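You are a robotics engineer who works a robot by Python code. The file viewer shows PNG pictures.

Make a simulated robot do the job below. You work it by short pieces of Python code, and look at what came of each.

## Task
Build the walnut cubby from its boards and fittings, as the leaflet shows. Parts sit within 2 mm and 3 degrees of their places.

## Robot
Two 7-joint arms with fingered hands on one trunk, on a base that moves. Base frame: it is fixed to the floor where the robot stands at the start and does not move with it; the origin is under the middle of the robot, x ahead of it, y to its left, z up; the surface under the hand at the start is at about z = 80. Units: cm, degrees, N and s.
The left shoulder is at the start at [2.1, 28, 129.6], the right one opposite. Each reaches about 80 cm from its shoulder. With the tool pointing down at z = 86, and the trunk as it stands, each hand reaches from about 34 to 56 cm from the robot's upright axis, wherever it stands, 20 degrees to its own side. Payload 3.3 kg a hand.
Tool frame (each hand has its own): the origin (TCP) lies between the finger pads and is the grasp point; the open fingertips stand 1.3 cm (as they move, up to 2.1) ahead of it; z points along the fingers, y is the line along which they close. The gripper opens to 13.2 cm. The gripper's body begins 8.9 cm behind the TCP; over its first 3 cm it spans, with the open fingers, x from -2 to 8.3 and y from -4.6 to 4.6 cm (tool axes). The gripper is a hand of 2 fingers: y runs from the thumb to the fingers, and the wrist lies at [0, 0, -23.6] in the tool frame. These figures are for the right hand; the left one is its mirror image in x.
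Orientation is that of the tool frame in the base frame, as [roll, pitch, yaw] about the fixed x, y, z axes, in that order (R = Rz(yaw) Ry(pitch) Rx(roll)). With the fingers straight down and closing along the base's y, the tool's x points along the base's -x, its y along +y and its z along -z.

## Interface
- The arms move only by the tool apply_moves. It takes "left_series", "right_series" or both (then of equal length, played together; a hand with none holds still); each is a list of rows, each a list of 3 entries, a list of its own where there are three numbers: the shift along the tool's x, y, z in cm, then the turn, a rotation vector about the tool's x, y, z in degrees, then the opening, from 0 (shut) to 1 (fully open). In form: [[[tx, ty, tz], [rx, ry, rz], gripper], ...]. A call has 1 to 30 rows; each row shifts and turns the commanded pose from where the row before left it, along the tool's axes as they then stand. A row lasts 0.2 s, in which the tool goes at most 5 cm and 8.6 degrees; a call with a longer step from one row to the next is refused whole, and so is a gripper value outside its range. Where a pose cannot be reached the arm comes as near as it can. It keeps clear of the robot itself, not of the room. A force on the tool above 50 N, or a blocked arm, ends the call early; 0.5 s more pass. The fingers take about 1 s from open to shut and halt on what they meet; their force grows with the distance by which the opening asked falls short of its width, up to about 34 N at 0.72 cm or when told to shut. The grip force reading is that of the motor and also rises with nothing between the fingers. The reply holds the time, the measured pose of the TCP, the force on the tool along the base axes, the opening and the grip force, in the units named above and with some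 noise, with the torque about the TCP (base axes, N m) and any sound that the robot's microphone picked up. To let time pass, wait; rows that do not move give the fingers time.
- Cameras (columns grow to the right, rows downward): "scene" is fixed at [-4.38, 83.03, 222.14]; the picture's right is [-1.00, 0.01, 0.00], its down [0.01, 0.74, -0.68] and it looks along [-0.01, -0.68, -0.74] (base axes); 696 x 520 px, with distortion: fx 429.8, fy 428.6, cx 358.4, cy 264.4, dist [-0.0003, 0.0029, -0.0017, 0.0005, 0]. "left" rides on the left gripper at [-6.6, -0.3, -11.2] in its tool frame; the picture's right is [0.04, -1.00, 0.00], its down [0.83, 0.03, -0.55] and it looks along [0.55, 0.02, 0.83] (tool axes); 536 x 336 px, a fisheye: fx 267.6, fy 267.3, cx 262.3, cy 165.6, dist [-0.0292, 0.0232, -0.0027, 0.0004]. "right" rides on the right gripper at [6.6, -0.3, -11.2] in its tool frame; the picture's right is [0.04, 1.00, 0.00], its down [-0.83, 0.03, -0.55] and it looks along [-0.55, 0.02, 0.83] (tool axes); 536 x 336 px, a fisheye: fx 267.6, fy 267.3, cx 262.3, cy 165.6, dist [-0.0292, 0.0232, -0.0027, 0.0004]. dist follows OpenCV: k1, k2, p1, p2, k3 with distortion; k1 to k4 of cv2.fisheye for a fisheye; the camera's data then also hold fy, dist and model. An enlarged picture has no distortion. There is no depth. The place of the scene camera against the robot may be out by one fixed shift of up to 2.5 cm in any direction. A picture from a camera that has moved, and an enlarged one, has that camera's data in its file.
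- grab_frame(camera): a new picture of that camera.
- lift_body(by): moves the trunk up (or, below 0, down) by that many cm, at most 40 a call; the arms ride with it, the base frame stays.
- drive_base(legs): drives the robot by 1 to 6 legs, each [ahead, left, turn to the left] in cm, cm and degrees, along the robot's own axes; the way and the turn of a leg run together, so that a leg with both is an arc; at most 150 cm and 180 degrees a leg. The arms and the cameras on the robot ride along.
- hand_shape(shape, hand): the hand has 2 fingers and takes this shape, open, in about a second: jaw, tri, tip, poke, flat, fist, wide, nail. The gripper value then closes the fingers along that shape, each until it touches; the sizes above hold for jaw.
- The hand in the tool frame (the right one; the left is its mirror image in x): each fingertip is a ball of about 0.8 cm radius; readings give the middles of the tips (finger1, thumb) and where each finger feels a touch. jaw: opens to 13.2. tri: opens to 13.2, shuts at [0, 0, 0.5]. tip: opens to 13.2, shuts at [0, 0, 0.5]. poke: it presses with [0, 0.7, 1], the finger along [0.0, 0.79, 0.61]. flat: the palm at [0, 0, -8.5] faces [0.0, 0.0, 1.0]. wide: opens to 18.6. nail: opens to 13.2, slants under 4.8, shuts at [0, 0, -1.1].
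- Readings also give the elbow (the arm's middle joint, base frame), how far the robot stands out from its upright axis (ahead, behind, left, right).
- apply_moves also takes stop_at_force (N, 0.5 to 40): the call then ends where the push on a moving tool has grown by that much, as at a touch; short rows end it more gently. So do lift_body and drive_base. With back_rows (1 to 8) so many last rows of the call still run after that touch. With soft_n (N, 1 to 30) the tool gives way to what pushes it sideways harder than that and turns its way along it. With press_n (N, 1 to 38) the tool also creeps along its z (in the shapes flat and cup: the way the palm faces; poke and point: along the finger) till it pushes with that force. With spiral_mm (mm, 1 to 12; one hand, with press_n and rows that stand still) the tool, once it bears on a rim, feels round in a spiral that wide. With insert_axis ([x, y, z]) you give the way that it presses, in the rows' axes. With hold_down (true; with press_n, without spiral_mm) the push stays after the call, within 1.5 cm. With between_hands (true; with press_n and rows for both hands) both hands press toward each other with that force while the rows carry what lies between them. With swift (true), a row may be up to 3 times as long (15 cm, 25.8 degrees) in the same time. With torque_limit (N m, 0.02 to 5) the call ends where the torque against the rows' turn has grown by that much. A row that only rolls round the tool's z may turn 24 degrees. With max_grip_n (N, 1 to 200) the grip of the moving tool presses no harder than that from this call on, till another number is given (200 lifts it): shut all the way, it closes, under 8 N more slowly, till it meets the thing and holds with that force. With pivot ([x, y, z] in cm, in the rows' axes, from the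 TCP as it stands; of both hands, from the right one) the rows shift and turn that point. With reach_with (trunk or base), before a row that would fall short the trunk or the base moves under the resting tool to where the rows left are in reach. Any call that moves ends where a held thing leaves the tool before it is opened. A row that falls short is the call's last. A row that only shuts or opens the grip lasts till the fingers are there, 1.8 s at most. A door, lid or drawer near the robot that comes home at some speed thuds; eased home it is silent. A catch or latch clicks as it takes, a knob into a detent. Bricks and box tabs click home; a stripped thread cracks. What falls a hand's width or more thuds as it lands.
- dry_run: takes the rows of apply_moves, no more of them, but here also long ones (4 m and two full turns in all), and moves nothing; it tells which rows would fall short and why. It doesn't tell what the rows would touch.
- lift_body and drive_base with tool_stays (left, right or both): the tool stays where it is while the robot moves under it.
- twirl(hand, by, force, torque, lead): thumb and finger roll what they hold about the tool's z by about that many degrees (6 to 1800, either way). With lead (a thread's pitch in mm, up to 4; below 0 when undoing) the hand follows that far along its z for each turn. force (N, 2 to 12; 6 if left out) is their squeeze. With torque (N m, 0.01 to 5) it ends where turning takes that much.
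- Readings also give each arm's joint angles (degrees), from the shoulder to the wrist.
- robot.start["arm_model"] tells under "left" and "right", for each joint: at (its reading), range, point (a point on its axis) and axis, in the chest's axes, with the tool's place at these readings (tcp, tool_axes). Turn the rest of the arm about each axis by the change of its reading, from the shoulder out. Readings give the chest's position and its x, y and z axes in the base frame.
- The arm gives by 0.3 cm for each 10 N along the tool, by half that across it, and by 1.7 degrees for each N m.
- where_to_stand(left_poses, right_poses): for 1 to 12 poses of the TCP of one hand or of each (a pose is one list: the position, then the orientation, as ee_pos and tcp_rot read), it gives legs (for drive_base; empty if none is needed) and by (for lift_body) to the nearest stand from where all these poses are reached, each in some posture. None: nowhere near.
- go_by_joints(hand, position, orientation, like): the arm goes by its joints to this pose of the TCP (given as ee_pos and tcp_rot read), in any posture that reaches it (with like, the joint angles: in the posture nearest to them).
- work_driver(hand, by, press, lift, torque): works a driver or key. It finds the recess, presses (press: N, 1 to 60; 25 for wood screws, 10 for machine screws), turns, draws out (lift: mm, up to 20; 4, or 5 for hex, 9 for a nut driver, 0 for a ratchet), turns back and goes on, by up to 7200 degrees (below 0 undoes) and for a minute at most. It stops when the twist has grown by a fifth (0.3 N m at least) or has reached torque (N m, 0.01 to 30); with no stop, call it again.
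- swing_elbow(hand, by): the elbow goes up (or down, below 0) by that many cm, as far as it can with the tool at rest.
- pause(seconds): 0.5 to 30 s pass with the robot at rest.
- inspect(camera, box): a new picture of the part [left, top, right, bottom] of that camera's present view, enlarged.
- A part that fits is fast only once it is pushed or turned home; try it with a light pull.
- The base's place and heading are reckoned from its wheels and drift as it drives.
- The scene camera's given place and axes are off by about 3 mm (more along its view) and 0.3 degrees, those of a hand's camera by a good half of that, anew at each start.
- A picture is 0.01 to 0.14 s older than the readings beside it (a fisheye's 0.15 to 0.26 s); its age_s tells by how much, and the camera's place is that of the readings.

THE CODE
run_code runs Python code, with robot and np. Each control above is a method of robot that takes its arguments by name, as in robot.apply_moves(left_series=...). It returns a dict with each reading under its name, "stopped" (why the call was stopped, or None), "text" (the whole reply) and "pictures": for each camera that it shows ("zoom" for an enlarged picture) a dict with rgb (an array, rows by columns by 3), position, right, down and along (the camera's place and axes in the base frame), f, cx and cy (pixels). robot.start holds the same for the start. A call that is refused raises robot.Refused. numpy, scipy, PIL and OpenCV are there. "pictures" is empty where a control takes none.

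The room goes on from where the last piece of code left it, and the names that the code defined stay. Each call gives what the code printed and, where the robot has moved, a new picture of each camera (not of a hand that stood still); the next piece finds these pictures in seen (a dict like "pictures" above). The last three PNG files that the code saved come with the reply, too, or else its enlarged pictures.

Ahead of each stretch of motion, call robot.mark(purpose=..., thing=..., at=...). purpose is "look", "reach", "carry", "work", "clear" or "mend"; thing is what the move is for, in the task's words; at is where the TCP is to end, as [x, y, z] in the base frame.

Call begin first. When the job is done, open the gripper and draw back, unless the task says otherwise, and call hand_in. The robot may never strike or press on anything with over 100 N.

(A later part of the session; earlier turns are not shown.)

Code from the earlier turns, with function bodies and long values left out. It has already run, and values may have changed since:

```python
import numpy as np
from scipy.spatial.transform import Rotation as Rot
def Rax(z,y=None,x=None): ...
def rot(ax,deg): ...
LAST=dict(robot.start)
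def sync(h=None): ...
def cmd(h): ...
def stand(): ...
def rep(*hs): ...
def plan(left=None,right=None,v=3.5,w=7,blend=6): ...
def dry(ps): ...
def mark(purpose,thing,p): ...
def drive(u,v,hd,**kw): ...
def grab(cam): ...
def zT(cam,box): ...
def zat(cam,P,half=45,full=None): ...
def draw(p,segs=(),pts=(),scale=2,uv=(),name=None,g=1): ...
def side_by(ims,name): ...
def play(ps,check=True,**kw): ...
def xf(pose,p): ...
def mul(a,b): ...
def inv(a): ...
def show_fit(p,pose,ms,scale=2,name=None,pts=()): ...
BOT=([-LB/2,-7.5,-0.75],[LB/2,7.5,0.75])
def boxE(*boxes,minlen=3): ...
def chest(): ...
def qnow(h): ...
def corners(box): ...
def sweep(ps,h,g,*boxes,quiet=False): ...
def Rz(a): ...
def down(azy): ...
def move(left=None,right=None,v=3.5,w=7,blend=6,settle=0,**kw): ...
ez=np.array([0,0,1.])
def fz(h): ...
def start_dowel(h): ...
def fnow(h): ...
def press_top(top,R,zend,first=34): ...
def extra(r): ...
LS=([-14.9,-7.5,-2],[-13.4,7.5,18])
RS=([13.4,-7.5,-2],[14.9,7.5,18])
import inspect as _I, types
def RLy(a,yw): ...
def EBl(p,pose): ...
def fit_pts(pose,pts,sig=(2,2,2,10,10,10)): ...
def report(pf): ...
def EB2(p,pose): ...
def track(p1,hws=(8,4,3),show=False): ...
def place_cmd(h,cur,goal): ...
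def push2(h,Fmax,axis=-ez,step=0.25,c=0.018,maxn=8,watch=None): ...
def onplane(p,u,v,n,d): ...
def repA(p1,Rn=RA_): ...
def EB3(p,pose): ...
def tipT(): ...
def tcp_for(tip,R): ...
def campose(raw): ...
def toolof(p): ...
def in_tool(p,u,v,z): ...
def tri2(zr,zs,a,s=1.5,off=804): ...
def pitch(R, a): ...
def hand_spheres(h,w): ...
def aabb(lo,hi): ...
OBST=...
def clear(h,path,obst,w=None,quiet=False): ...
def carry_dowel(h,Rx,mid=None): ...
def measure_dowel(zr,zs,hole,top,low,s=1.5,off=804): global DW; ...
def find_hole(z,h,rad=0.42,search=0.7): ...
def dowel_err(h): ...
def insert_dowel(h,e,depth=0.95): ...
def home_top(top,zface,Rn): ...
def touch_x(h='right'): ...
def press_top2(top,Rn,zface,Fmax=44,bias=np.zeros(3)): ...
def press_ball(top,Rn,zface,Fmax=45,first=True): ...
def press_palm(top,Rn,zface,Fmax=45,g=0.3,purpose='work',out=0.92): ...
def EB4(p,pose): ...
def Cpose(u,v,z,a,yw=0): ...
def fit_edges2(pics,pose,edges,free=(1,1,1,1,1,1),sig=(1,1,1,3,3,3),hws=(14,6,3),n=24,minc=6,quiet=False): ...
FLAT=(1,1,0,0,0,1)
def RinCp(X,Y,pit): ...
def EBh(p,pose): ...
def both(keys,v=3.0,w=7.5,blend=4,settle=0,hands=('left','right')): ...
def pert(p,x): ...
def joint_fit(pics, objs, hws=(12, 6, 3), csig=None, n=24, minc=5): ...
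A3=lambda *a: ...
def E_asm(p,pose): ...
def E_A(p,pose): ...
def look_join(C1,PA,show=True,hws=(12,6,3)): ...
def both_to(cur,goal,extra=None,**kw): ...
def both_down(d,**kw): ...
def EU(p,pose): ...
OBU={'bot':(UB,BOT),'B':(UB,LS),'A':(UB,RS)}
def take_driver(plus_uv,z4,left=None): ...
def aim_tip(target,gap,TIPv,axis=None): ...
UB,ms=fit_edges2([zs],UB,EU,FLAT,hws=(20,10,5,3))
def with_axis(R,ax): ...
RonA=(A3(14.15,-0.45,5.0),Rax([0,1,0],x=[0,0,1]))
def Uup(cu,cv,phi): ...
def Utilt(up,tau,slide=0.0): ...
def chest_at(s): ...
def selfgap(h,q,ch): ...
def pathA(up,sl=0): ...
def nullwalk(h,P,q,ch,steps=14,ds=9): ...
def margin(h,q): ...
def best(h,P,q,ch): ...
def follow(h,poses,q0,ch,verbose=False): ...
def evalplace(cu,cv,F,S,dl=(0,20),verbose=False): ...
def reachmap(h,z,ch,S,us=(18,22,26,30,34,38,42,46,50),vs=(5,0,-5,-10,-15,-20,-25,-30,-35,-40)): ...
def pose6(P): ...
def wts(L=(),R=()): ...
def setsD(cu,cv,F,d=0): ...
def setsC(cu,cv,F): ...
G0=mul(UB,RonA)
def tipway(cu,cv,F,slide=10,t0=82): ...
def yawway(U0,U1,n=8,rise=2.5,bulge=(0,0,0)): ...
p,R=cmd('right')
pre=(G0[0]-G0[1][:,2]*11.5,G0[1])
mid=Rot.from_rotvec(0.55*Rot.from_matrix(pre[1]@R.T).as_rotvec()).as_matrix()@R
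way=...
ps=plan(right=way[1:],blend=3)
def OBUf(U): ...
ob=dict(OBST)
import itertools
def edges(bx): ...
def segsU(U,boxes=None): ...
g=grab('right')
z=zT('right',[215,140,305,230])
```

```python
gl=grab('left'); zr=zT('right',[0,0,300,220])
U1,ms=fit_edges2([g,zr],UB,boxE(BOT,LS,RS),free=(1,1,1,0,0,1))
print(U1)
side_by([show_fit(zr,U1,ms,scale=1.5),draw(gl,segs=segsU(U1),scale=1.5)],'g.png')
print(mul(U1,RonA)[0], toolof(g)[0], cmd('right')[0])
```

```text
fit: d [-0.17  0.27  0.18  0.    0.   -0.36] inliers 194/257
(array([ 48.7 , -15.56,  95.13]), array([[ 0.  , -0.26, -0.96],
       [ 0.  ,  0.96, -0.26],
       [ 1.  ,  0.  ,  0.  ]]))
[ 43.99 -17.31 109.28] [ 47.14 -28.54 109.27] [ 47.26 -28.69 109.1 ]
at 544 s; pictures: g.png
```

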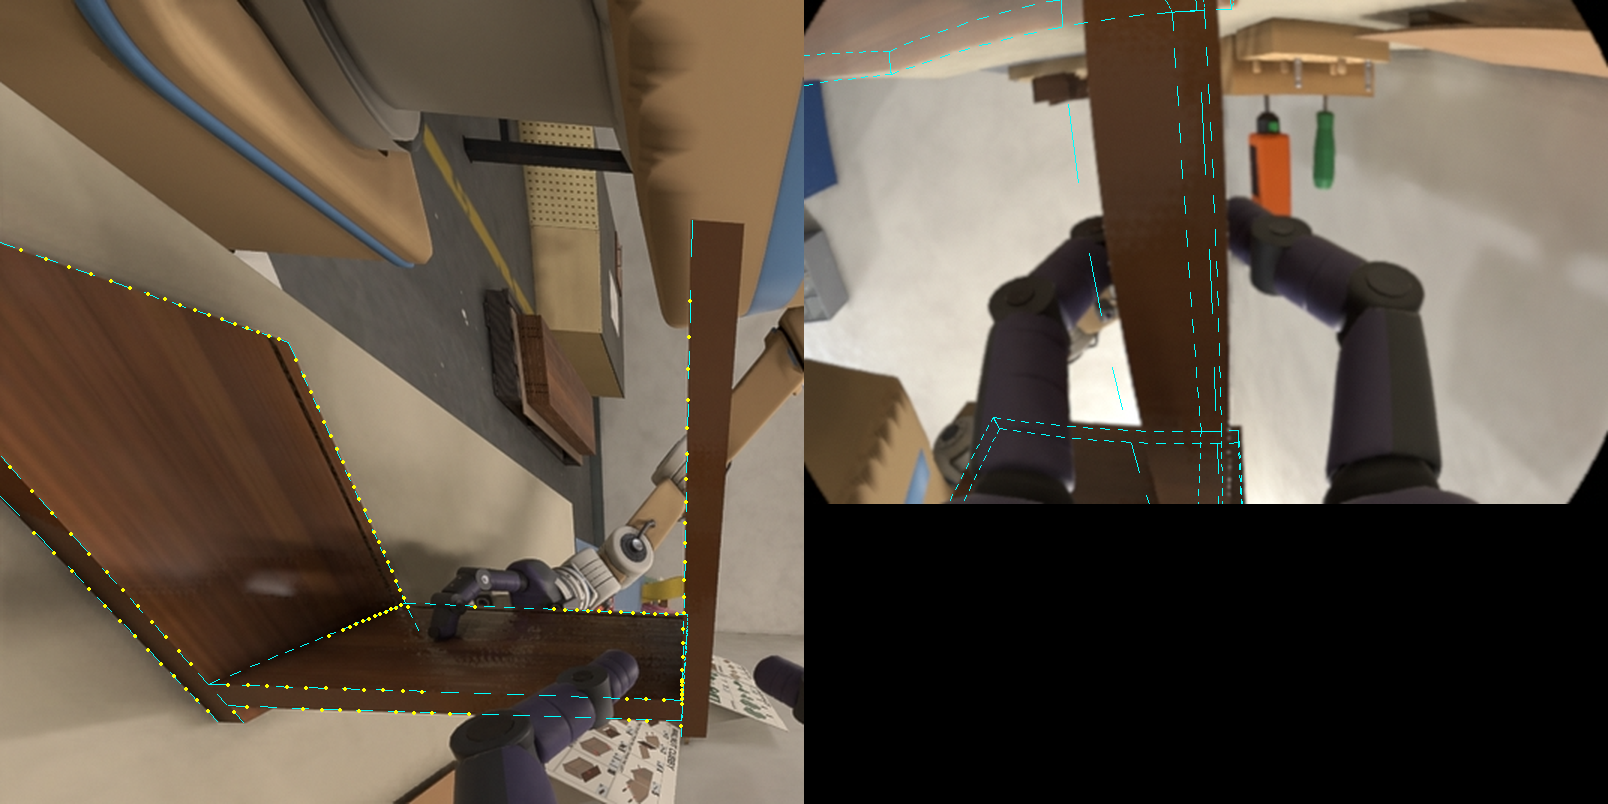

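```python
UB=U1
RonA=(A3(14.15,-0.45,6.5),RonA[1]); G0=mul(UB,RonA); print(G0[0])
def hang(u,v,az,z=112.2,tilt=7):  # tool pose while the U hangs
    return (A3(u,v,z),Rz(az)@np.c_[[0,1,0],[0,0,1],[1,0,0]]@rot([0,0,1],-tilt))
print(hang(44,-17,105.2,tilt=0)[1]-G0[1])
W=tipway(50,-19,150,slide=12,t0=83); print([mul(w,RonA)[0].round(1) for w in W]); print(mul(W[0],RonA)[1]-hang(0,0,-30)[1])
S1=stand()
for H in [hang(46,-13,66),hang(48,-15,66),hang(47,-15,72),hang(49,-14,60)]:
    w1,q=follow('right',[G0,hang(43.5,-17.5,105),H],qnow('right'),chest())
    out=[]
    for s in [(-6,22,0,127),(-5,19,5,127),(-4,20,10,127),(-6,22,10,127)]:
        w2,q2=follow('right',[H],q,chest_at(s)); out.append((w2.tolist(),int(q2[3])))
    print(H[0],w1,np.round(q),out)
```

```text
[ 42.55 -17.71 109.28]
[[-0. -0.  0.]
 [ 0. -0.  0.]
 [-0.  0. -0.]]
[array([ 53.5, -12. , 109.9]), array([ 50.1, -18. , 110.3]), array([ 47. , -23.4, 109.2]), array([ 44. , -28.4, 106.9]), array([ 42.3, -31.4, 103.3]), array([ 41.9, -32.2,  98.8]), array([ 42. , -32. ,  93.5]), array([ 42.5, -31. ,  88.6])]
[[-0.   -0.12  0.  ]
 [-0.   -0.21 -0.  ]
 [ 0.24 -0.    0.  ]]
[ 46.  -13.  112.2] [1.1 0.  6.3] [-12.  33.  -6. 144. -31. -14.  38.] [([0.0, 44.0, 29.7], 55), ([0.0, 55.1, 32.7], 73), ([0.0, 54.7, 34.3], 80), ([0.0, 48.8, 33.7], 68)]
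[ 48.  -15.  112.2] [0.  1.8 8.7] [ -1.  61. -32. 142.   1.  -9.  39.] [([0.0, 34.5, 28.2], 40), ([0.0, 48.4, 31.5], 60), ([0.0, 48.7, 33.7], 68), ([0.0, 41.0, 33.1], 59)]
[ 47.  -15.  112.2] [0.  4.  9.3] [  1.  64. -31. 140.  -2.  -1.  43.] [([0.0, 19.5, 26.0], 22), ([0.0, 38.0, 31.2], 57), ([0.0, 38.7, 33.3], 63), ([0.0, 31.1, 32.5], 51)]
[ 49.  -14.  112.2] [0.  0.4 7. ] [ -3.  51. -29. 144.  -0. -18.  33.] [([0.0, 48.9, 29.2], 51), ([0.0, 60.1, 32.5], 72), ([0.0, 59.7, 34.2], 79), ([0.0, 54.1, 33.5], 67)]
at 544 s; pictures: none, as the robot has not moved
```

```python
def hang(u,v,az,z=112.2,tilt=7):
    return (A3(u,v,z),Rz(az)@np.c_[[0,1,0],[0,0,1],[1,0,0]]@rot([0,0,1],tilt))
t=toolof(g); tgt=place_cmd('right',t,G0); print(tgt[0],np.degrees(Rot.from_matrix(tgt[1]@cmd('right')[1].T).as_rotvec()))
p,R=cmd('right'); zt=G0[1][:,2]
mark('reach','cubby side',tgt[0])
move(right=[(tgt[0]-zt*8,tgt[1],0.34),(tgt[0],tgt[1],0.26)],v=2.5,blend=2,settle=1)
g2=grab('right'); t=toolof(g2); print('tool in cubby',xf(inv(UB),t[0]))
e=t[0]-G0[0]; p,R=cmd('right'); p=p-e*0.7
play({'right':[(p,R,0.18),(p,R,0.0),(p,R,0.0),(p,R,0.0)]},check=False,max_grip_n=200); rep()
print(LAST.get('right_touch'))
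```

```text
[ 42.67 -17.85 109.12] [-0.23  0.35 -0.35]
tool in cubby [14.07 -0.35  6.54]
L p [ 48.56 -15.38  90.  ] z [0.235, -0.957, -0.173] y [-0.972, -0.236, -0.013] | lag [ 0.15 -0.34  0.74] [-0.5  0.1 -0.2] | F [-0.6 -1.5 -3.4] M [ 0.01 -0.01  0.03] open 1.09 grip 34.1 q [ 46  10 -86  64 -14  30 -53]
R p [ 42.67 -17.86 108.99] z [-0.261, 0.965, -0.002] y [0.006, 0.004, 1.0] | lag [-0.04  0.06 -0.18] [ 0.   0.  -0.1] | F [-0.3  1.2 -0.2] M [ 0.   -0.01 -0.02] open 1.41 grip 34.0 q [  76   71 -114  119   10   43   59]
t 547.6 stand [ 10.94 -11.96  15.12 127.21] stopped None
[[0.06, 0.87, 0.39], [-0.01, -0.7, 0.41]]
at 548 s; pictures: scene, right
```

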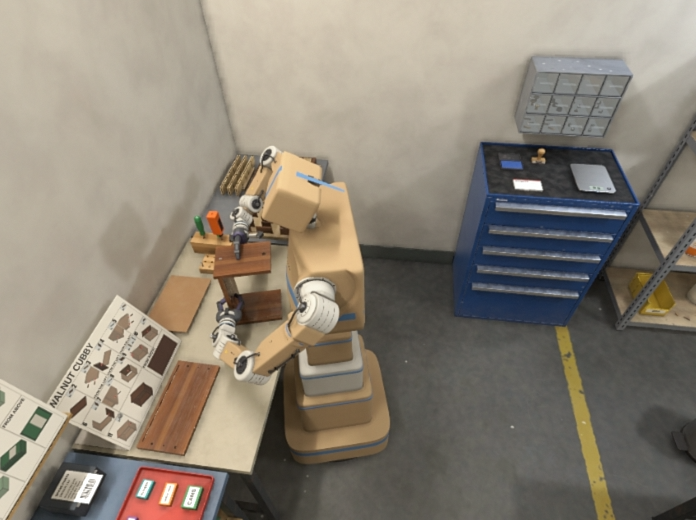

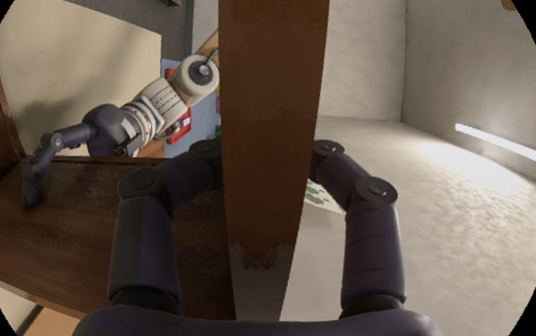

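```python
sync('left'); pl,Rl=cmd('left'); zl=Rl[:,2]
tR=toolof(grab('right')); HU=mul(inv(tR),UB)   # cubby in tool
Lrest=(A3(38,14,99),Rl)
wl=[(pl,Rl,0.3),(pl-zl*11,Rl,0.32),(Lrest[0],Lrest[1],0.32)]
psl=plan(left=wl[1:],v=3,blend=3); dry(psl); clear('left',psl['left'],{k:v for k,v in OBUf(UB).items() if k!='bot'})
mark('clear','cubby bottom',Lrest[0])
play({'left':[(pl,Rl,0.3)]},check=False)
psl=plan(left=wl[1:],v=3,blend=3)['left']
pr,Rr=cmd('right'); piv=xf(UB,[-14.9,0,-2]); ax=UB[1][:,1]
def about(pose,piv,ax,deg): 
    Q=rot(ax,deg); return (piv+Q@(pose[0]-piv),Q@pose[1])
a=about((pr,Rr),piv,ax,7); print(a[0],np.round(a[1]-hang(0,0,105.2)[1],2))
psr=plan(right=[(a[0]+ez*0.5,a[1],0),(a[0]+ez*2.8,a[1],0)],v=0.8,w=2.5,blend=1)['right']
n0=6; psr=[(pr,Rr,0)]*n0+psr+[psr[-1]]*2; N=max(len(psr),len(psl)); psl+=[psl[-1]]*(N-len(psl)); psr+=[psr[-1]]*(N-len(psr))
print(N,[round(float((x[0]-pl)@-zl),1) for x in psl[:8]])
mark('carry','cubby',psr[-1][0])
play({'left':psl,'right':psr}); rep(); print(LAST.get('right_touch'))
```

```text
dry(13): every row is in reach
left fingertips at the last pose, as now bent (base frame): [[38.8, 8.0, 98.6], [41.2, 8.4, 98.7]]
left {'B': (5.3, 0, [-6.6, -0.3, -11.4])}
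[ 46.18 -16.97 109.98] [[ 0.    0.01 -0.  ]
 [-0.    0.   -0.  ]
 [ 0.01 -0.   -0.  ]]
18 [1.0, 3.0, 6.0, 8.9, 11.9, 14.8, 17.7, 20.5]
L p [38.1  14.05 98.79] z [0.237, -0.957, -0.17] y [-0.971, -0.238, -0.014] | lag [ 0.1   0.05 -0.21] [-0.2 -0.1  0.1] | F [-0.8 -0.5  0.1] M [ 0.02 -0.01 -0.01] open 4.25 grip 0.1 q [ 49  63 -79  95 -23  52 -53]
R p [ 46.13 -17.   112.79] z [-0.266, 0.964, -0.003] y [0.12, 0.037, 0.992] | lag [-0.05 -0.03  0.01] [-0.  -0.2  0.2] | F [-0.5  0.5 -9.8] M [-0.02  0.02  0.01] open 1.4 grip 33.9 q [  79   70 -108  115    8   45   74]
t 553.1 stand [ 10.94 -11.96  15.12 127.21] stopped None
[[0.02, 0.62, 0.35], [0.06, -1.02, 0.5]]
at 553 s; pictures: scene, right, left
```

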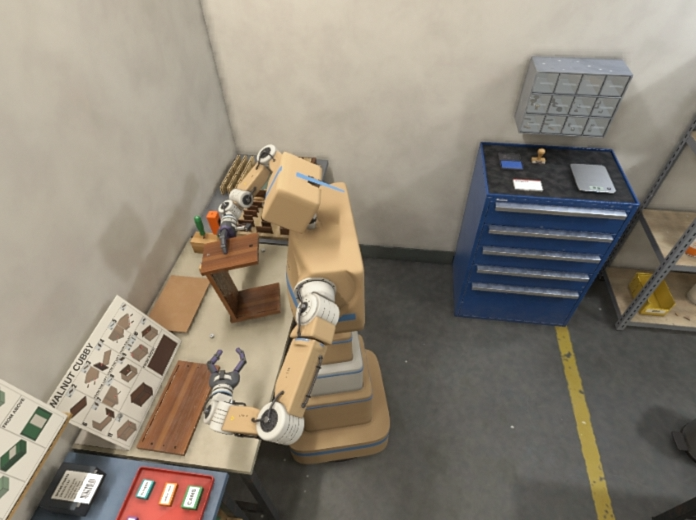

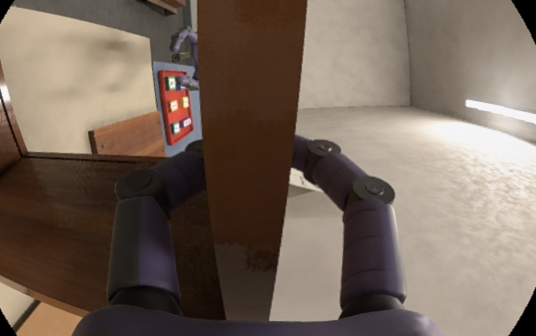

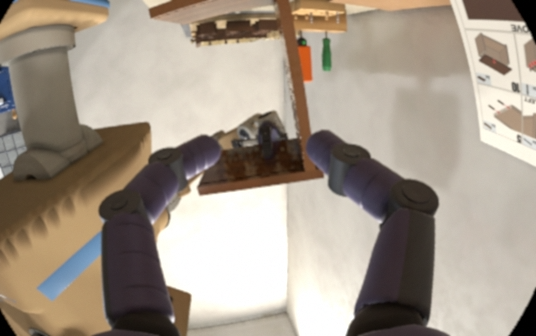

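```python
def fitU(U0,cams=('left','right','scene'),boxes=None,name='g.png',free=(1,1,1,1,1,1),hws=(24,14,6,3),half=25,sig=(1,1,1,3,3,3),show=True):
    boxes=boxes or (BOT,LS,RS)
    C=np.array([xf(U0,c) for b in boxes for c in corners(b)]); pics=[]
    for c in cams:
        full=grab(c); pics.append(full if c=='right' and np.linalg.norm(full['position']-U0[0])<25 else zat(c,C,half,full))
    U,ms=fit_edges2(pics,U0,boxE(*boxes),free=free,hws=hws,sig=sig)
    if show: side_by([draw(p,segs=segsU(U,boxes),scale=1.1) for p in pics],name)
    return U,pics
tR=toolof(grab('right')); U0=mul(tR,HU); U2,pics=fitU(U0)
HU2=mul(inv(tR),U2); print(U2,inv(HU2), np.degrees(Rot.from_matrix(HU2[1]@HU[1].T).as_rotvec()))
print('lowest',min(xf(U2,c)[2] for c in corners(LS)))
```

```text
fit: d [ 0.05 -0.05 -0.53  1.54  0.82  0.  ] inliers 468/482
(array([ 50.57, -15.15,  97.69]), array([[ 0.13, -0.27, -0.96],
       [ 0.01,  0.96, -0.27],
       [ 0.99,  0.03,  0.13]])) (array([14.59,  0.1 ,  6.69]), array([[-0.  ,  1.  , -0.03],
       [ 0.01,  0.03,  1.  ],
       [ 1.  ,  0.  , -0.01]])) [-1.69  0.21  0.39]
lowest 82.45197747640465
at 554 s; pictures: g.png
```

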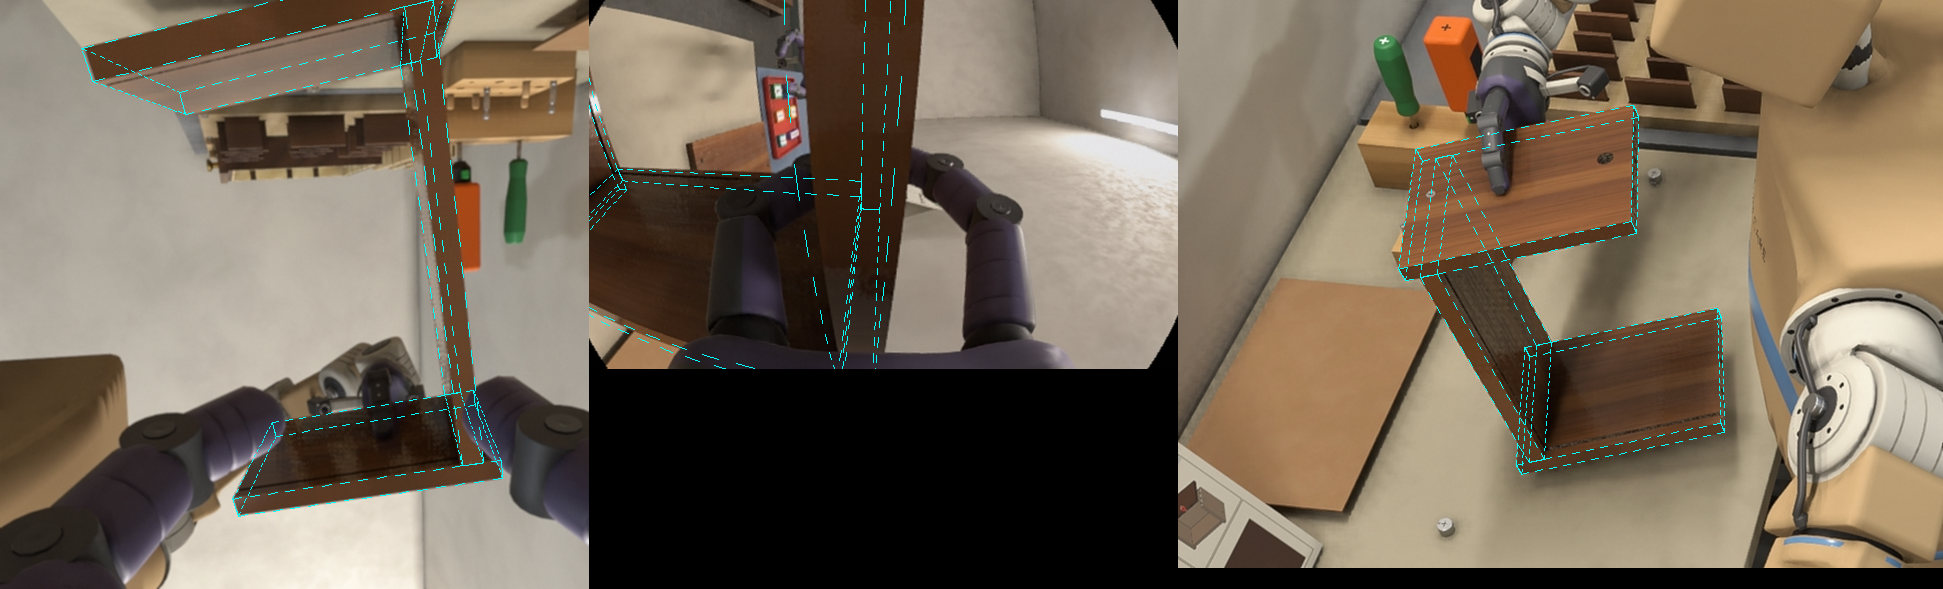

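```python
p,R=cmd('right'); z0=p[2]
H=hang(48.5,-15.5,73,z=z0)
ps=plan(right=[(H[0],H[1],0)],w=4.5); dry(ps); sweep(ps,'right',HU2,BOT,LS,RS)
mark('carry','cubby',H[0]); play(ps); rep('right')
S2=(-5,20,5)
r=drive(*S2,tool_stays='right'); rep()
```

```text
dry(10): every row is in reach
right fingertips at the last pose, as now bent (base frame): [[46.5, -21.8, 113.8], [46.3, -21.6, 111.3]]
sweep lo [ 29.67 -27.11  82.18] hi [ 58.94  -3.23 114.78] leaf 99.0
R p [ 48.39 -15.56 112.57] z [0.291, 0.957, -0.005] y [0.12, -0.031, 0.992] | lag [-0.11 -0.06 -0.21] [-0.3  0.2  0.1] | F [ -1.   -0.2 -10.3] M [-0.08  0.03 -0.01] open 1.4 grip 34.1 q [  69   74 -113  138   27    1   61]
t 556.6 stand [ 10.94 -11.96  15.12 127.09] stopped None
L p [26.66 40.86 98.72] z [0.051, -0.984, -0.171] y [-0.999, -0.05, -0.013] | lag [0. 0. 0.] [0. 0. 0.] | F [-0.8  0.3 -0.8] M [-0.    0.01 -0.03] open 4.25 grip 0.1 q [ 49  63 -79  95 -23  52 -53]
R p [ 48.21 -15.79 112.54] z [0.304, 0.953, 0.002] y [0.114, -0.038, 0.993] | lag [0. 0. 0.] [0. 0. 0.] | F [ -0.3   0.9 -10.9] M [-0.04  0.01  0.01] open 1.39 grip 33.8 q [ 60  59 -79  43  30  85 105]
t 564.3 stand [ -5.07  20.63   4.72 127.11] stopped None
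at 564 s; pictures: scene, right, left
```

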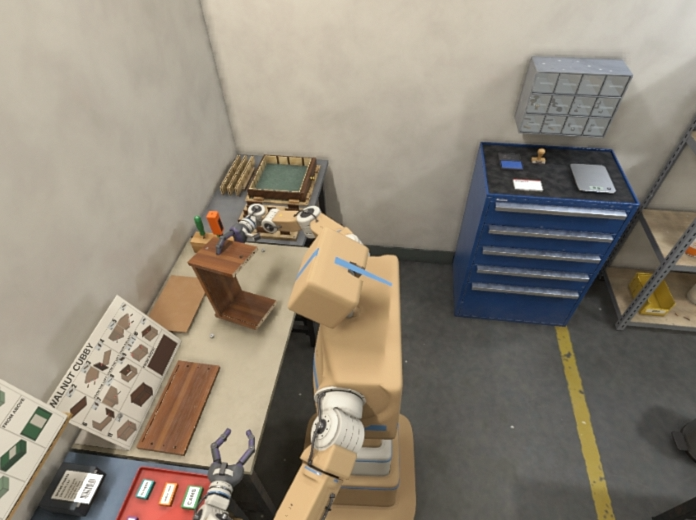

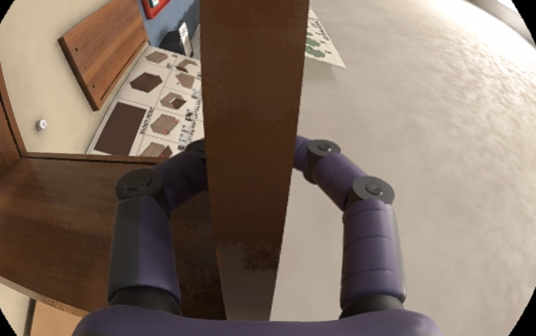

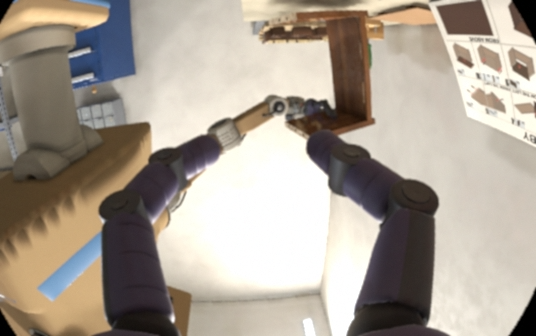

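```python
tR=toolof(grab('right')); U0=mul(tR,HU2)
Us,pics=fitU(U0,cams=('scene',),free=FLAT,name='g.png'); Ul,_=fitU(U0,cams=('left','right'),name='l.png')
print(U0[0],Us[0],Ul[0])
up=Uup(50,-19,-30)
def tipU(up,tau,slide):
    s=-slide*float(np.clip(tau/22.,0,1)); return Utilt(up,tau,s)
U_pre=tipU(up,81,13); T_pre=mul(U_pre,inv(HU2)); print('pre',T_pre[0],T_pre[1].round(2),[xf(U_pre,c).round(1).tolist() for c in corners(LS) if c[0]<-14])
p,R=cmd('right'); z0=p[2]
way=[hang(50,-15,45,z0)+(0,),hang(51.5,-14.5,10,z0)+(0,),(np.r_[T_pre[0][:2],z0-0.5],mul(U_pre,inv((HU2[0],HU[1])))[1],0)]
ps=plan(right=way,w=4.5); dry(ps); sweep(ps,'right',HU2,BOT,LS,RS)
print(follow('right',[x[:2] for x in ps['right'][::4]]+[mul(tipU(up,t,13),inv(HU2)) for t in(81,68,55,42,30,22,11,0)],qnow('right'),chest(),verbose=True))
```

```text
fit: d [ 0.15 -0.72  0.    0.    0.    0.19] inliers 250/252
fit: d [-0.06  0.13  0.06 -0.3   0.02  0.19] inliers 285/296
[ 53.04 -16.72  97.44] [ 53.19 -17.44  97.44] [ 52.98 -16.59  97.5 ]
pre [ 53.02 -13.97 110.54] [[ 0.5  -0.05  0.87]
 [ 0.85 -0.15 -0.5 ]
 [ 0.15  0.99 -0.03]] [[44.5, -13.6, 80.1], [54.3, 3.5, 83.2], [57.4, -21.1, 80.1], [67.3, -4.0, 83.2]]
dry(25): every row is in reach
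right fingertips at the last pose, as now bent (base frame): [[51.1, -21.2, 113.2], [51.5, -21.0, 110.7]]
sweep lo [ 32.13 -26.52  81.31] hi [ 68.12   3.25 114.48] leaf 2.3
    [ 48.3 -15.8 112.5] [ 62  62 -76  48   1  82  81] e0.0 m32 gap30.3
    [ 49.4 -15.3 112.5] [ 53  74 -75  75  19  51  91] e0.0 m64 gap33.0
    [ 50.4 -14.9 112.5] [  5  54   9  95 -31  18  60] e0.0 m48 gap29.5
    [ 51.1 -14.6 112.5] [  7  26  27 110 -44 -14  47] e0.0 m34 gap19.7
    [ 51.8 -14.4 112.4] [ 33  67 -64 118  44 -37  57] e0.0 m26 gap21.4
    [ 52.5 -14.1 112.2] [ 16  24 -27 115  53 -39   6] e0.0 m28 gap14.3
    [ 53. -14. 112.] [ 20   0 -19 106  60 -25 -16] e0.0 m23 gap5.9
    [ 53.  -14.  110.5] [ 19   0 -18 105  60 -25 -16] e0.0 m22 gap5.8
    [ 49.5 -20.  110.7] [ 11   8 -11 116  53 -32   1] e0.0 m27 gap9.5
    [ 46.1 -25.9 109.2] [  2  32 -18 120  59 -38  35] e0.0 m24 gap17.8
    [ 43.  -31.4 106.2] [-13  46 -14 117  56 -34  70] e0.0 m26 gap22.0
    [ 40.4 -35.8 102.3] [-24  47  -6 110  49 -24  96] e0.0 m34 gap25.1
    [ 39.  -38.3  99.2] [-25  33   9 103  32 -11 102] e0.0 m40 gap22.2
    [ 40.6 -35.4  94.2] [-18  25   5  93  32  -3 108] e0.0 m47 gap18.6
    [ 42.8 -31.7  88.7] [ -8  21  -7  77  40   5 121] e0.0 m43 gap16.8
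(array([ 0. , 22.8,  5.8]), array([ -8.08,  21.49,  -6.97,  76.61,  40.32,   5.34, 121.31]))
at 566 s; pictures: scene, g.png, l.png
```

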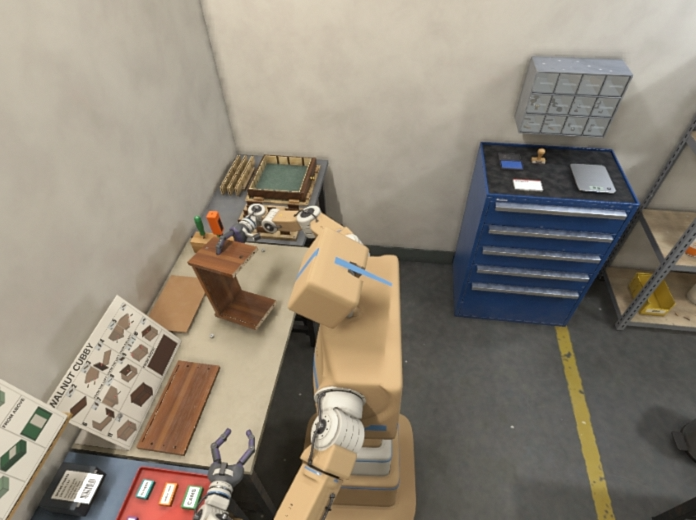

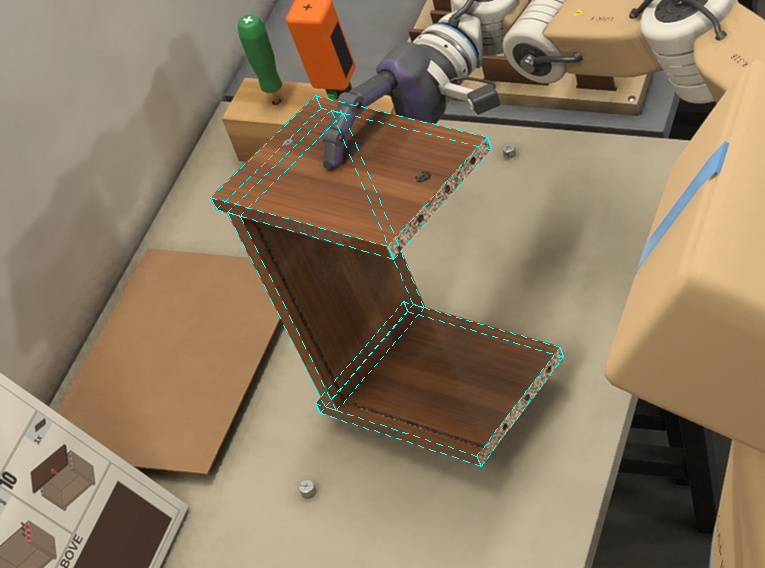

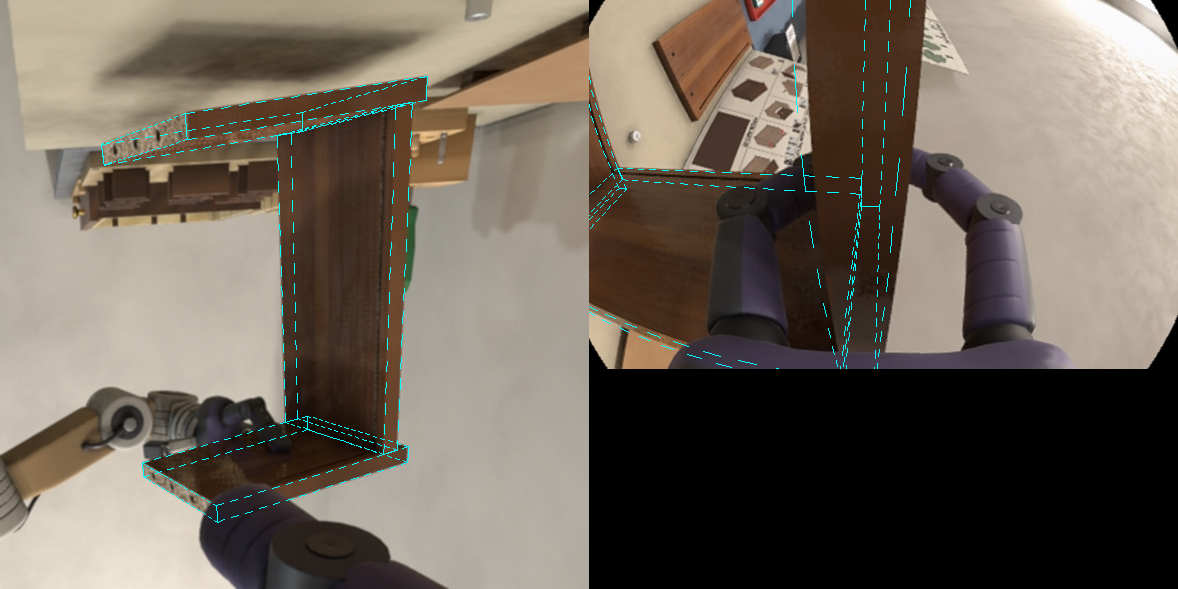

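```python
mark('carry','cubby',ps['right'][-1][0]); ps['right']+=[ps['right'][-1]]
play(ps); rep('right')
tR=toolof(grab('right')); U0=mul(tR,HU2); Ul,_=fitU(U0,cams=('left','right'),name='l.png'); HU3=mul(inv(tR),Ul); print(inv(HU3))
Us,pics=fitU((Ul[0]+A3(0.15,-0.72,0),Ul[1]),cams=('scene',),free=FLAT,name='g.png')
print([xf(Us,c).round(1).tolist() for c in corners(LS) if c[0]<-14])
```

```text
R p [ 53.   -13.72 112.05] z [0.866, -0.5, -0.005] y [-0.076, -0.142, 0.987] | lag [-0.03  0.25  0.01] [0.1 0.1 0.1] | F [-0.6 -0.1 -9.7] M [ 0.03  0.08 -0.02] open 1.37 grip 33.8 q [ 30  17 -44 104  84 -36  -9]
t 571.8 stand [ -5.07  20.62   4.72 127.16] stopped None
fit: d [ 0.02 -0.05  0.08 -0.45  0.94 -0.28] inliers 207/209
(array([14.61, -0.12,  6.49]), array([[ 0.01,  1.  , -0.02],
       [-0.  ,  0.02,  1.  ],
       [ 1.  , -0.01,  0.  ]]))
fit: d [ 0.17 -0.36  0.    0.    0.    0.33] inliers 234/240
[[45.4, -14.9, 81.8], [55.2, 2.3, 84.7], [58.4, -22.4, 82.0], [68.2, -5.2, 84.9]]
at 574 s; pictures: scene, right, l.png, g.png
```

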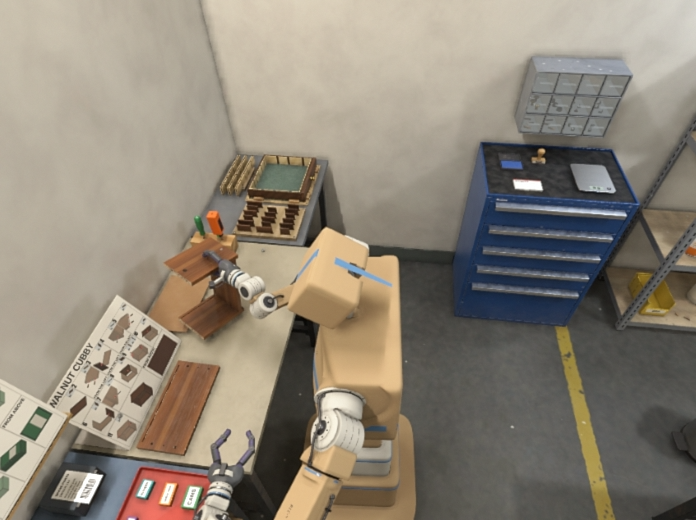

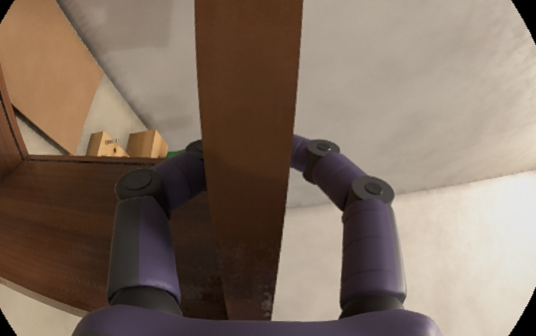

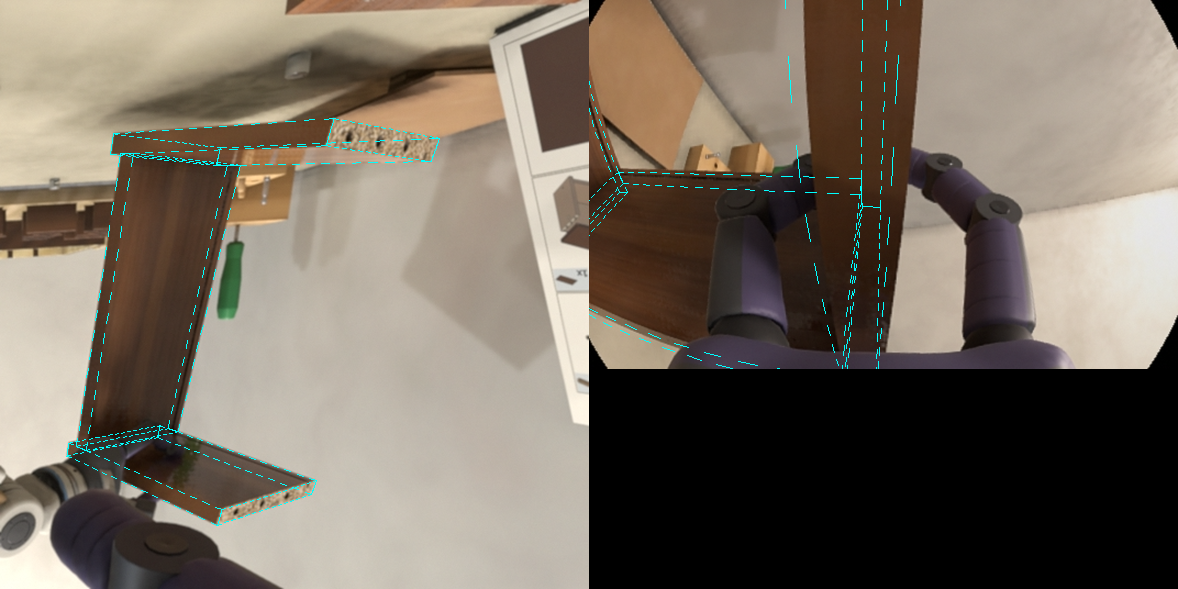

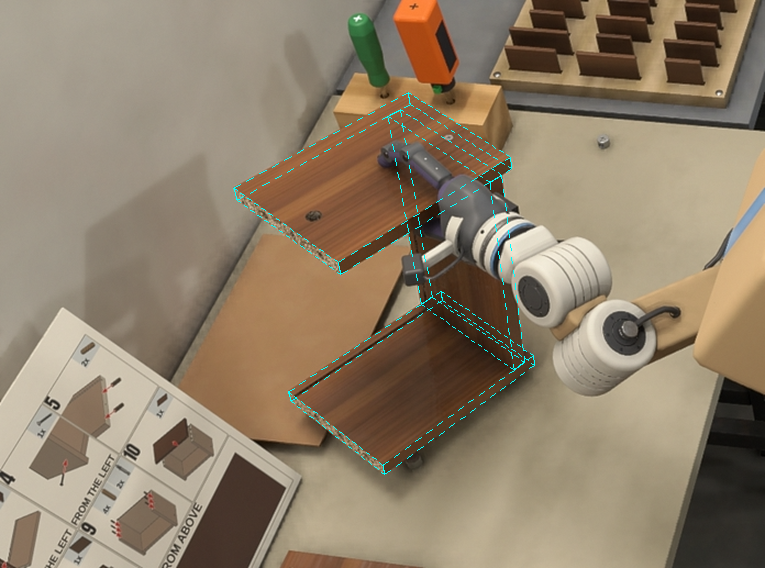

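```python
def LonTop(U,side=1):  # left hand pinching the top from the front, top resting on the dowels
    Y=U[1][:,1]; return (xf(U,[0,-1.0,19.65]),Rax(Y,y=ez*side))
def stand_of(r):
    if r.get('legs') is None: return None
    u,v,hd,z=stand(); 
    for a,l,t in r['legs']:
        tt=np.radians(t); M=np.eye(2) if abs(tt)<1e-4 else np.array([[np.sin(tt),np.cos(tt)-1],[1-np.cos(tt),np.sin(tt)]])/tt
        d=Rz(hd)[:2,:2]@M@[a,l]; u+=d[0];v+=d[1];hd+=t
    return np.round([u,v,hd,z+r['by']],1)
def wts2(L=(),R=()):
    kw={}
    if L: kw['left_poses']=[pose6(P) for P in L]
    if R: kw['right_poses']=[pose6(P) for P in R]
    return stand_of(robot.where_to_stand(**kw))
def bestany(h,P,ch,seeds):
    out=[]
    for q in seeds:
        x,e,m_,g=best(h,P,np.array(q,float),ch)
        if e<0.3: out.append((round(min(m_/4,g),1),round(m_),round(g,1)))
    return max(out) if out else None
SR=[[110,45,-130,70,-70,25,35],[149,12,-119,93,-70,56,71],[-18,130,25,120,-60,30,60]]; SL=[[20,0,-20,100,60,-25,-16],[0,10,0,110,40,0,60],[30,17,-44,104,70,-36,-9],[-10,10,10,110,-40,0,-60],[0,10,0,110,0,0,100],[0,10,0,110,0,0,-100]]
for c in [(50,-19,150),(48,-20.5,150),(48,-20.5,143)]:
    U=Uup(c[0],c[1],c[2]-180)
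    Rs=[(xf(U,[x,-1,20.4+16.5]),down(90)) for x in(14.15,-14.15)]+[(A3(70.2,-35.4,99),down(90)),(A3(65.3,-49.3,94),down(90)),(A3(65.3,-49.3,103),down(90))]
    print(c,[wts2(L=[LonTop(U,s)],R=Rs) for s in(1,-1)])
    for s in [(10.9,-12,15,137),(9,-8,15,137),(10,-8,5,137)]:
        ch=chest_at(s); print('   ',s,[bestany('left',LonTop(U,k),ch,SL) for k in(1,-1)],[bestany('right',P,ch,SR) for P in Rs])
```

```text
(50, -19, 150) [array([  6.1, -23.6,  34.7, 137.2]), array([  6.1, -23.6,  34.7, 137.2])]
    (10.9, -12, 15, 137) [(2.9, 18, 2.9), (2.5, 12, 2.5)] [(0.7, 3, 9.6), (2.3, 9, 7.4), (3.4, 13, 17.8), (6.2, 25, 25.7), (4.3, 17, 27.0)]
    (9, -8, 15, 137) [(0.1, 8, 0.1), (0.1, 1, 0.1)] [(1.2, 5, 13.2), (4.1, 16, 9.1), None, (3.8, 15, 22.6), (3.9, 16, 25.9)]
    (10, -8, 5, 137) [(2.4, 15, 2.4), (2.1, 10, 2.1)] [(3.7, 15, 13.2), None, None, None, None]
(48, -20.5, 150) [None, None]
    (10.9, -12, 15, 137) [(1.9, 18, 1.9), (1.9, 18, 1.9)] [None, (3.9, 16, 8.7), (3.4, 13, 17.8), (6.2, 25, 25.7), (4.3, 17, 27.0)]
    (9, -8, 15, 137) [(-0.1, 8, -0.1), (-0.1, 6, -0.1)] [None, (5.2, 21, 10.2), None, (3.8, 15, 22.6), (3.9, 16, 25.9)]
    (10, -8, 5, 137) [(1.4, 14, 1.4), (1.4, 14, 1.4)] [(2.3, 9, 12.1), (1.5, 6, 6.6), None, None, None]
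(48, -20.5, 143) [None, None]
    (10.9, -12, 15, 137) [(3.5, 22, 3.5), (3.1, 12, 3.1)] [None, (4.0, 16, 8.6), (3.4, 13, 17.8), (6.2, 25, 25.7), (4.3, 17, 27.0)]
    (9, -8, 15, 137) [(1.2, 13, 1.2), (1.2, 8, 1.2)] [None, (4.8, 19, 10.4), None, (3.8, 15, 22.6), (3.9, 16, 25.9)]
    (10, -8, 5, 137) [(2.9, 19, 2.9), (2.6, 11, 2.6)] [(1.5, 6, 10.3), (1.4, 6, 6.6), None, None, None]
at 574 s; pictures: scene
```

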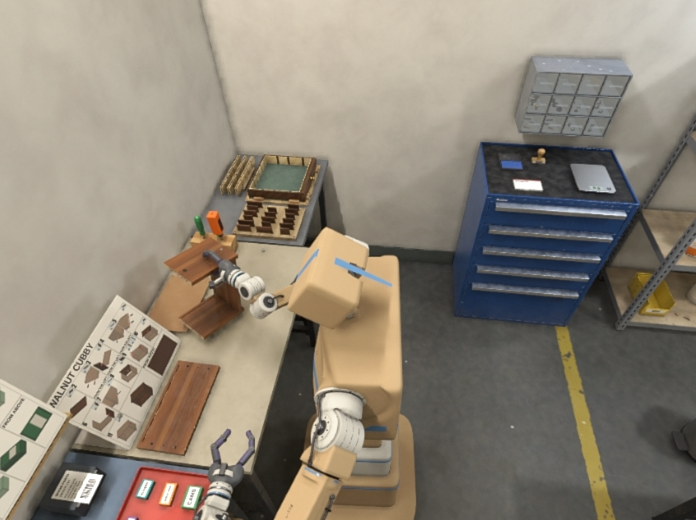

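```python
up=Uup(48.7,-18.6,-30); SL_=12.0
GU=(A3(14.25,-0.15,6.5),RonA[1])   # unloaded tool in cubby
def tipT(tau): return mul(tipU(up,tau,SL_),GU)
p,R=cmd('right'); T0=tipT(81.3); print(p,T0[0],np.degrees(Rot.from_matrix(T0[1]@R.T).as_rotvec()))
wayA=[(np.r_[T0[0][:2],p[2]-0.6],T0[1],0),(T0[0]+ez*0.5,T0[1],0),(T0[0],T0[1],0)]
psA=plan(right=wayA,v=0.6,blend=0.5)['right']
def smooth_slide(tau): 
    x=np.clip(tau/27.,0,1); return -SL_*(x*(2-x)*0.35+0.65*(3*x*x-2*x**3))
taus=[80.3,78.3,75.3]+list(np.arange(71.3,30,-4))+[27.8,24.8,22,19.5,17,14.7,12.5,10.5,8.6,6.8,5.2,3.8,2.6,1.6,0.8,0.2,-0.2]
psB=[mul(Utilt(up,t,smooth_slide(t)),GU)+(0,) for t in taus]
ps={'right':psA+psB}; dry(ps)
print(np.array([np.r_[t,smooth_slide(t),x[0]] for t,x in zip(taus,psB)]).round(1))
clear('right',ps['right'],OBST)
```

```text
[ 53.02 -13.97 112.04] [ 52.02 -12.56 110.15] [-0.6   0.14  0.12]
dry(39): every row is in reach
right fingertips at the last pose, as now bent (base frame): [[36.8, -37.1, 88.5], [38.4, -35.2, 88.5]]
[[ 80.3 -12.   51.8 -13.  110.2]
 [ 78.3 -12.   51.2 -13.9 110.3]
 [ 75.3 -12.   50.4 -15.3 110.4]
 [ 71.3 -12.   49.4 -17.1 110.4]
 [ 67.3 -12.   48.3 -19.  110.2]
 [ 63.3 -12.   47.3 -20.8 109.9]
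 [ 59.3 -12.   46.2 -22.6 109.5]
 [ 55.3 -12.   45.2 -24.3 108.9]
 [ 51.3 -12.   44.2 -26.1 108.1]
 [ 47.3 -12.   43.3 -27.7 107.2]
 [ 43.3 -12.   42.3 -29.3 106.2]
 [ 39.3 -12.   41.4 -30.9 105.1]
 [ 35.3 -12.   40.6 -32.4 103.8]
 [ 31.3 -12.   39.8 -33.8 102.5]
 [ 27.8 -12.   39.1 -34.9 101.2]
 [ 24.8 -11.8  38.7 -35.7 100. ]
 [ 22.  -11.2  38.5 -35.9  98.9]
 [ 19.5 -10.2  38.6 -35.8  97.8]
 [ 17.   -9.   38.8 -35.4  96.7]
 [ 14.7  -7.7  39.1 -34.9  95.7]
 [ 12.5  -6.5  39.5 -34.3  94.7]
 [ 10.5  -5.3  39.8 -33.7  93.7]
 [  8.6  -4.1  40.2 -33.   92.8]
 [  6.8  -3.1  40.5 -32.5  91.9]
 [  5.2  -2.2  40.8 -32.   91.2]
 [  3.8  -1.5  41.  -31.6  90.5]
 [  2.6  -1.   41.2 -31.3  89.9]
 [  1.6  -0.6  41.3 -31.1  89.4]
 [  0.8  -0.3  41.4 -31.   89. ]
 [  0.2  -0.1  41.4 -30.9  88.7]
 [ -0.2  -0.   41.4 -30.9  88.5]]
right {'table': (3.9, 38, [-3.0, -0.3, -13.5])}
at 574 s; pictures: scene
```

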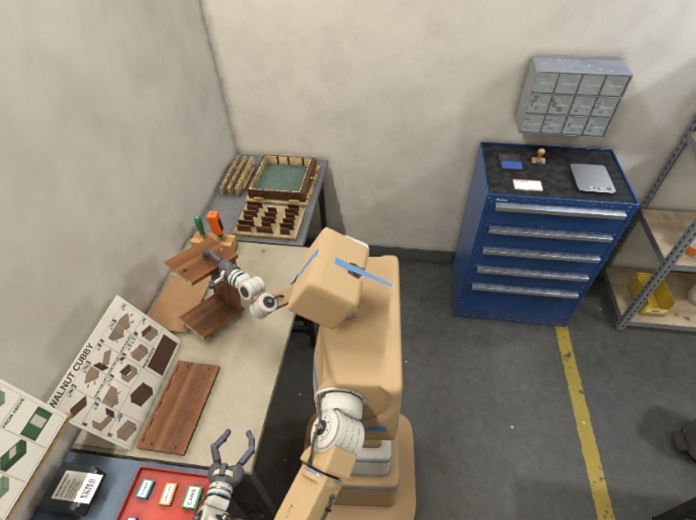

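```python
mark('carry','cubby',psB[-1][0])
play({'right':psA},check=False); rep('right')
F=fnow('right')
if abs(F[2])<9 and np.hypot(*F[:2])<6:
    play({'right':psB[:15]},check=False); rep('right')
    tR=toolof(grab('right')); U0=mul(tR,inv(GU)); Ul,_=fitU(U0,cams=('left','right'),name='l.png'); print('tool in cubby',mul(inv(Ul),tR)); print('edge',xf(Ul,[-14.9,-7.5,-2]),xf(Ul,[-14.9,7.5,-2]),'planned',xf(Utilt(up,27.8,-12),[-14.9,-7.5,-2]),xf(Utilt(up,27.8,-12),[-14.9,7.5,-2]))
```

```text
R p [ 51.91 -12.24 110.28] z [0.866, -0.501, -0.003] y [-0.073, -0.133, 0.988] | lag [-0.11  0.31  0.13] [ 0.1  0.2 -0. ] | F [-0.9  0.2 -9.9] M [ 0.01  0.06 -0.01] open 1.38 grip 34.4 q [ 21   7 -32 106  73 -26 -13]
t 575.9 stand [ -5.07  20.62   4.72 127.18] stopped None
at 576 s; pictures: scene, right
```

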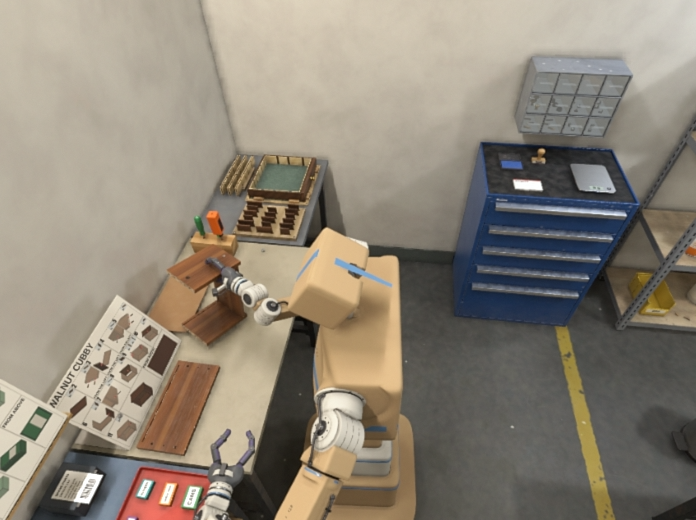

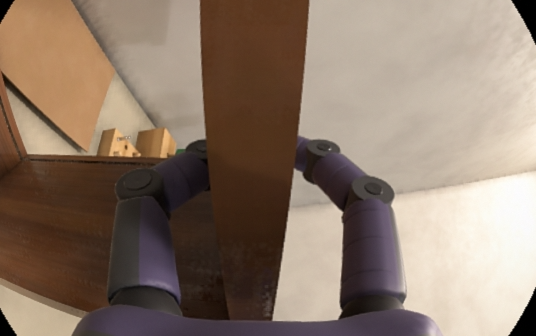

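```python
GU=(A3(14.05,-0.15,6.5),RonA[1]); DZ=A3(0,0,-0.2)
def TT(t): 
    P=mul(Utilt(up,t,smooth_slide(t)),GU); return (P[0]+DZ,P[1],0)
play({'right':[TT(81.3)]*2},check=False); rep('right')
F=fnow('right')
if abs(F[2])<8 and np.hypot(*F[:2])<6:
    play({'right':[TT(t) for t in taus[:15]]},check=False); rep('right')
    tR=toolof(grab('right')); U0=mul(tR,inv(GU)); Ul,_=fitU(U0,cams=('left','right'),name='l.png'); print('tool in cubby',mul(inv(Ul),tR)); print('edge',xf(Ul,[-14.9,-7.5,-2]),xf(Ul,[-14.9,7.5,-2]),'planned',xf(Utilt(up,27.8,-12),[-14.9,-7.5,-2]),xf(Utilt(up,27.8,-12),[-14.9,7.5,-2]))
```

```text
R p [ 52.05 -12.15 110.1 ] z [0.866, -0.499, -0.002] y [-0.074, -0.132, 0.988] | lag [0.02 0.38 0.34] [0.  0.1 0. ] | F [ 1.7  0.3 -4.1] M [-0.02  0.03  0.  ] open 1.38 grip 33.6 q [ 20   6 -30 105  71 -25 -13]
t 577.2 stand [ -5.07  20.62   4.72 127.13] stopped None
R p [ 39.06 -34.45 101.19] z [0.865, -0.502, 0.001] y [-0.445, -0.765, 0.466] | lag [-0.13  0.31  0.32] [-0.  -0.  -0.2] | F [-1.2 -1.5 -3.6] M [ 0.04 -0.02 -0.04] open 1.31 grip 33.7 q [-24  38  -5 111  50 -19  91]
t 580.7 stand [ -5.07  20.62   4.72 127.1 ] stopped None
fit: d [ 0.14 -0.06 -0.2  -0.3   0.13 -0.07] inliers 292/316
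tool in cubby (array([14.2 , -0.28,  6.59]), array([[ 0.01,  1.  , -0.  ],
       [ 0.  ,  0.  ,  1.  ],
       [ 1.  , -0.01, -0.  ]]))
edge [ 43.87 -12.33  79.97] [ 56.82 -19.91  79.97] planned [ 43.65 -12.34  80.05] [ 56.65 -19.84  80.05]
at 581 s; pictures: scene, right, l.png
```

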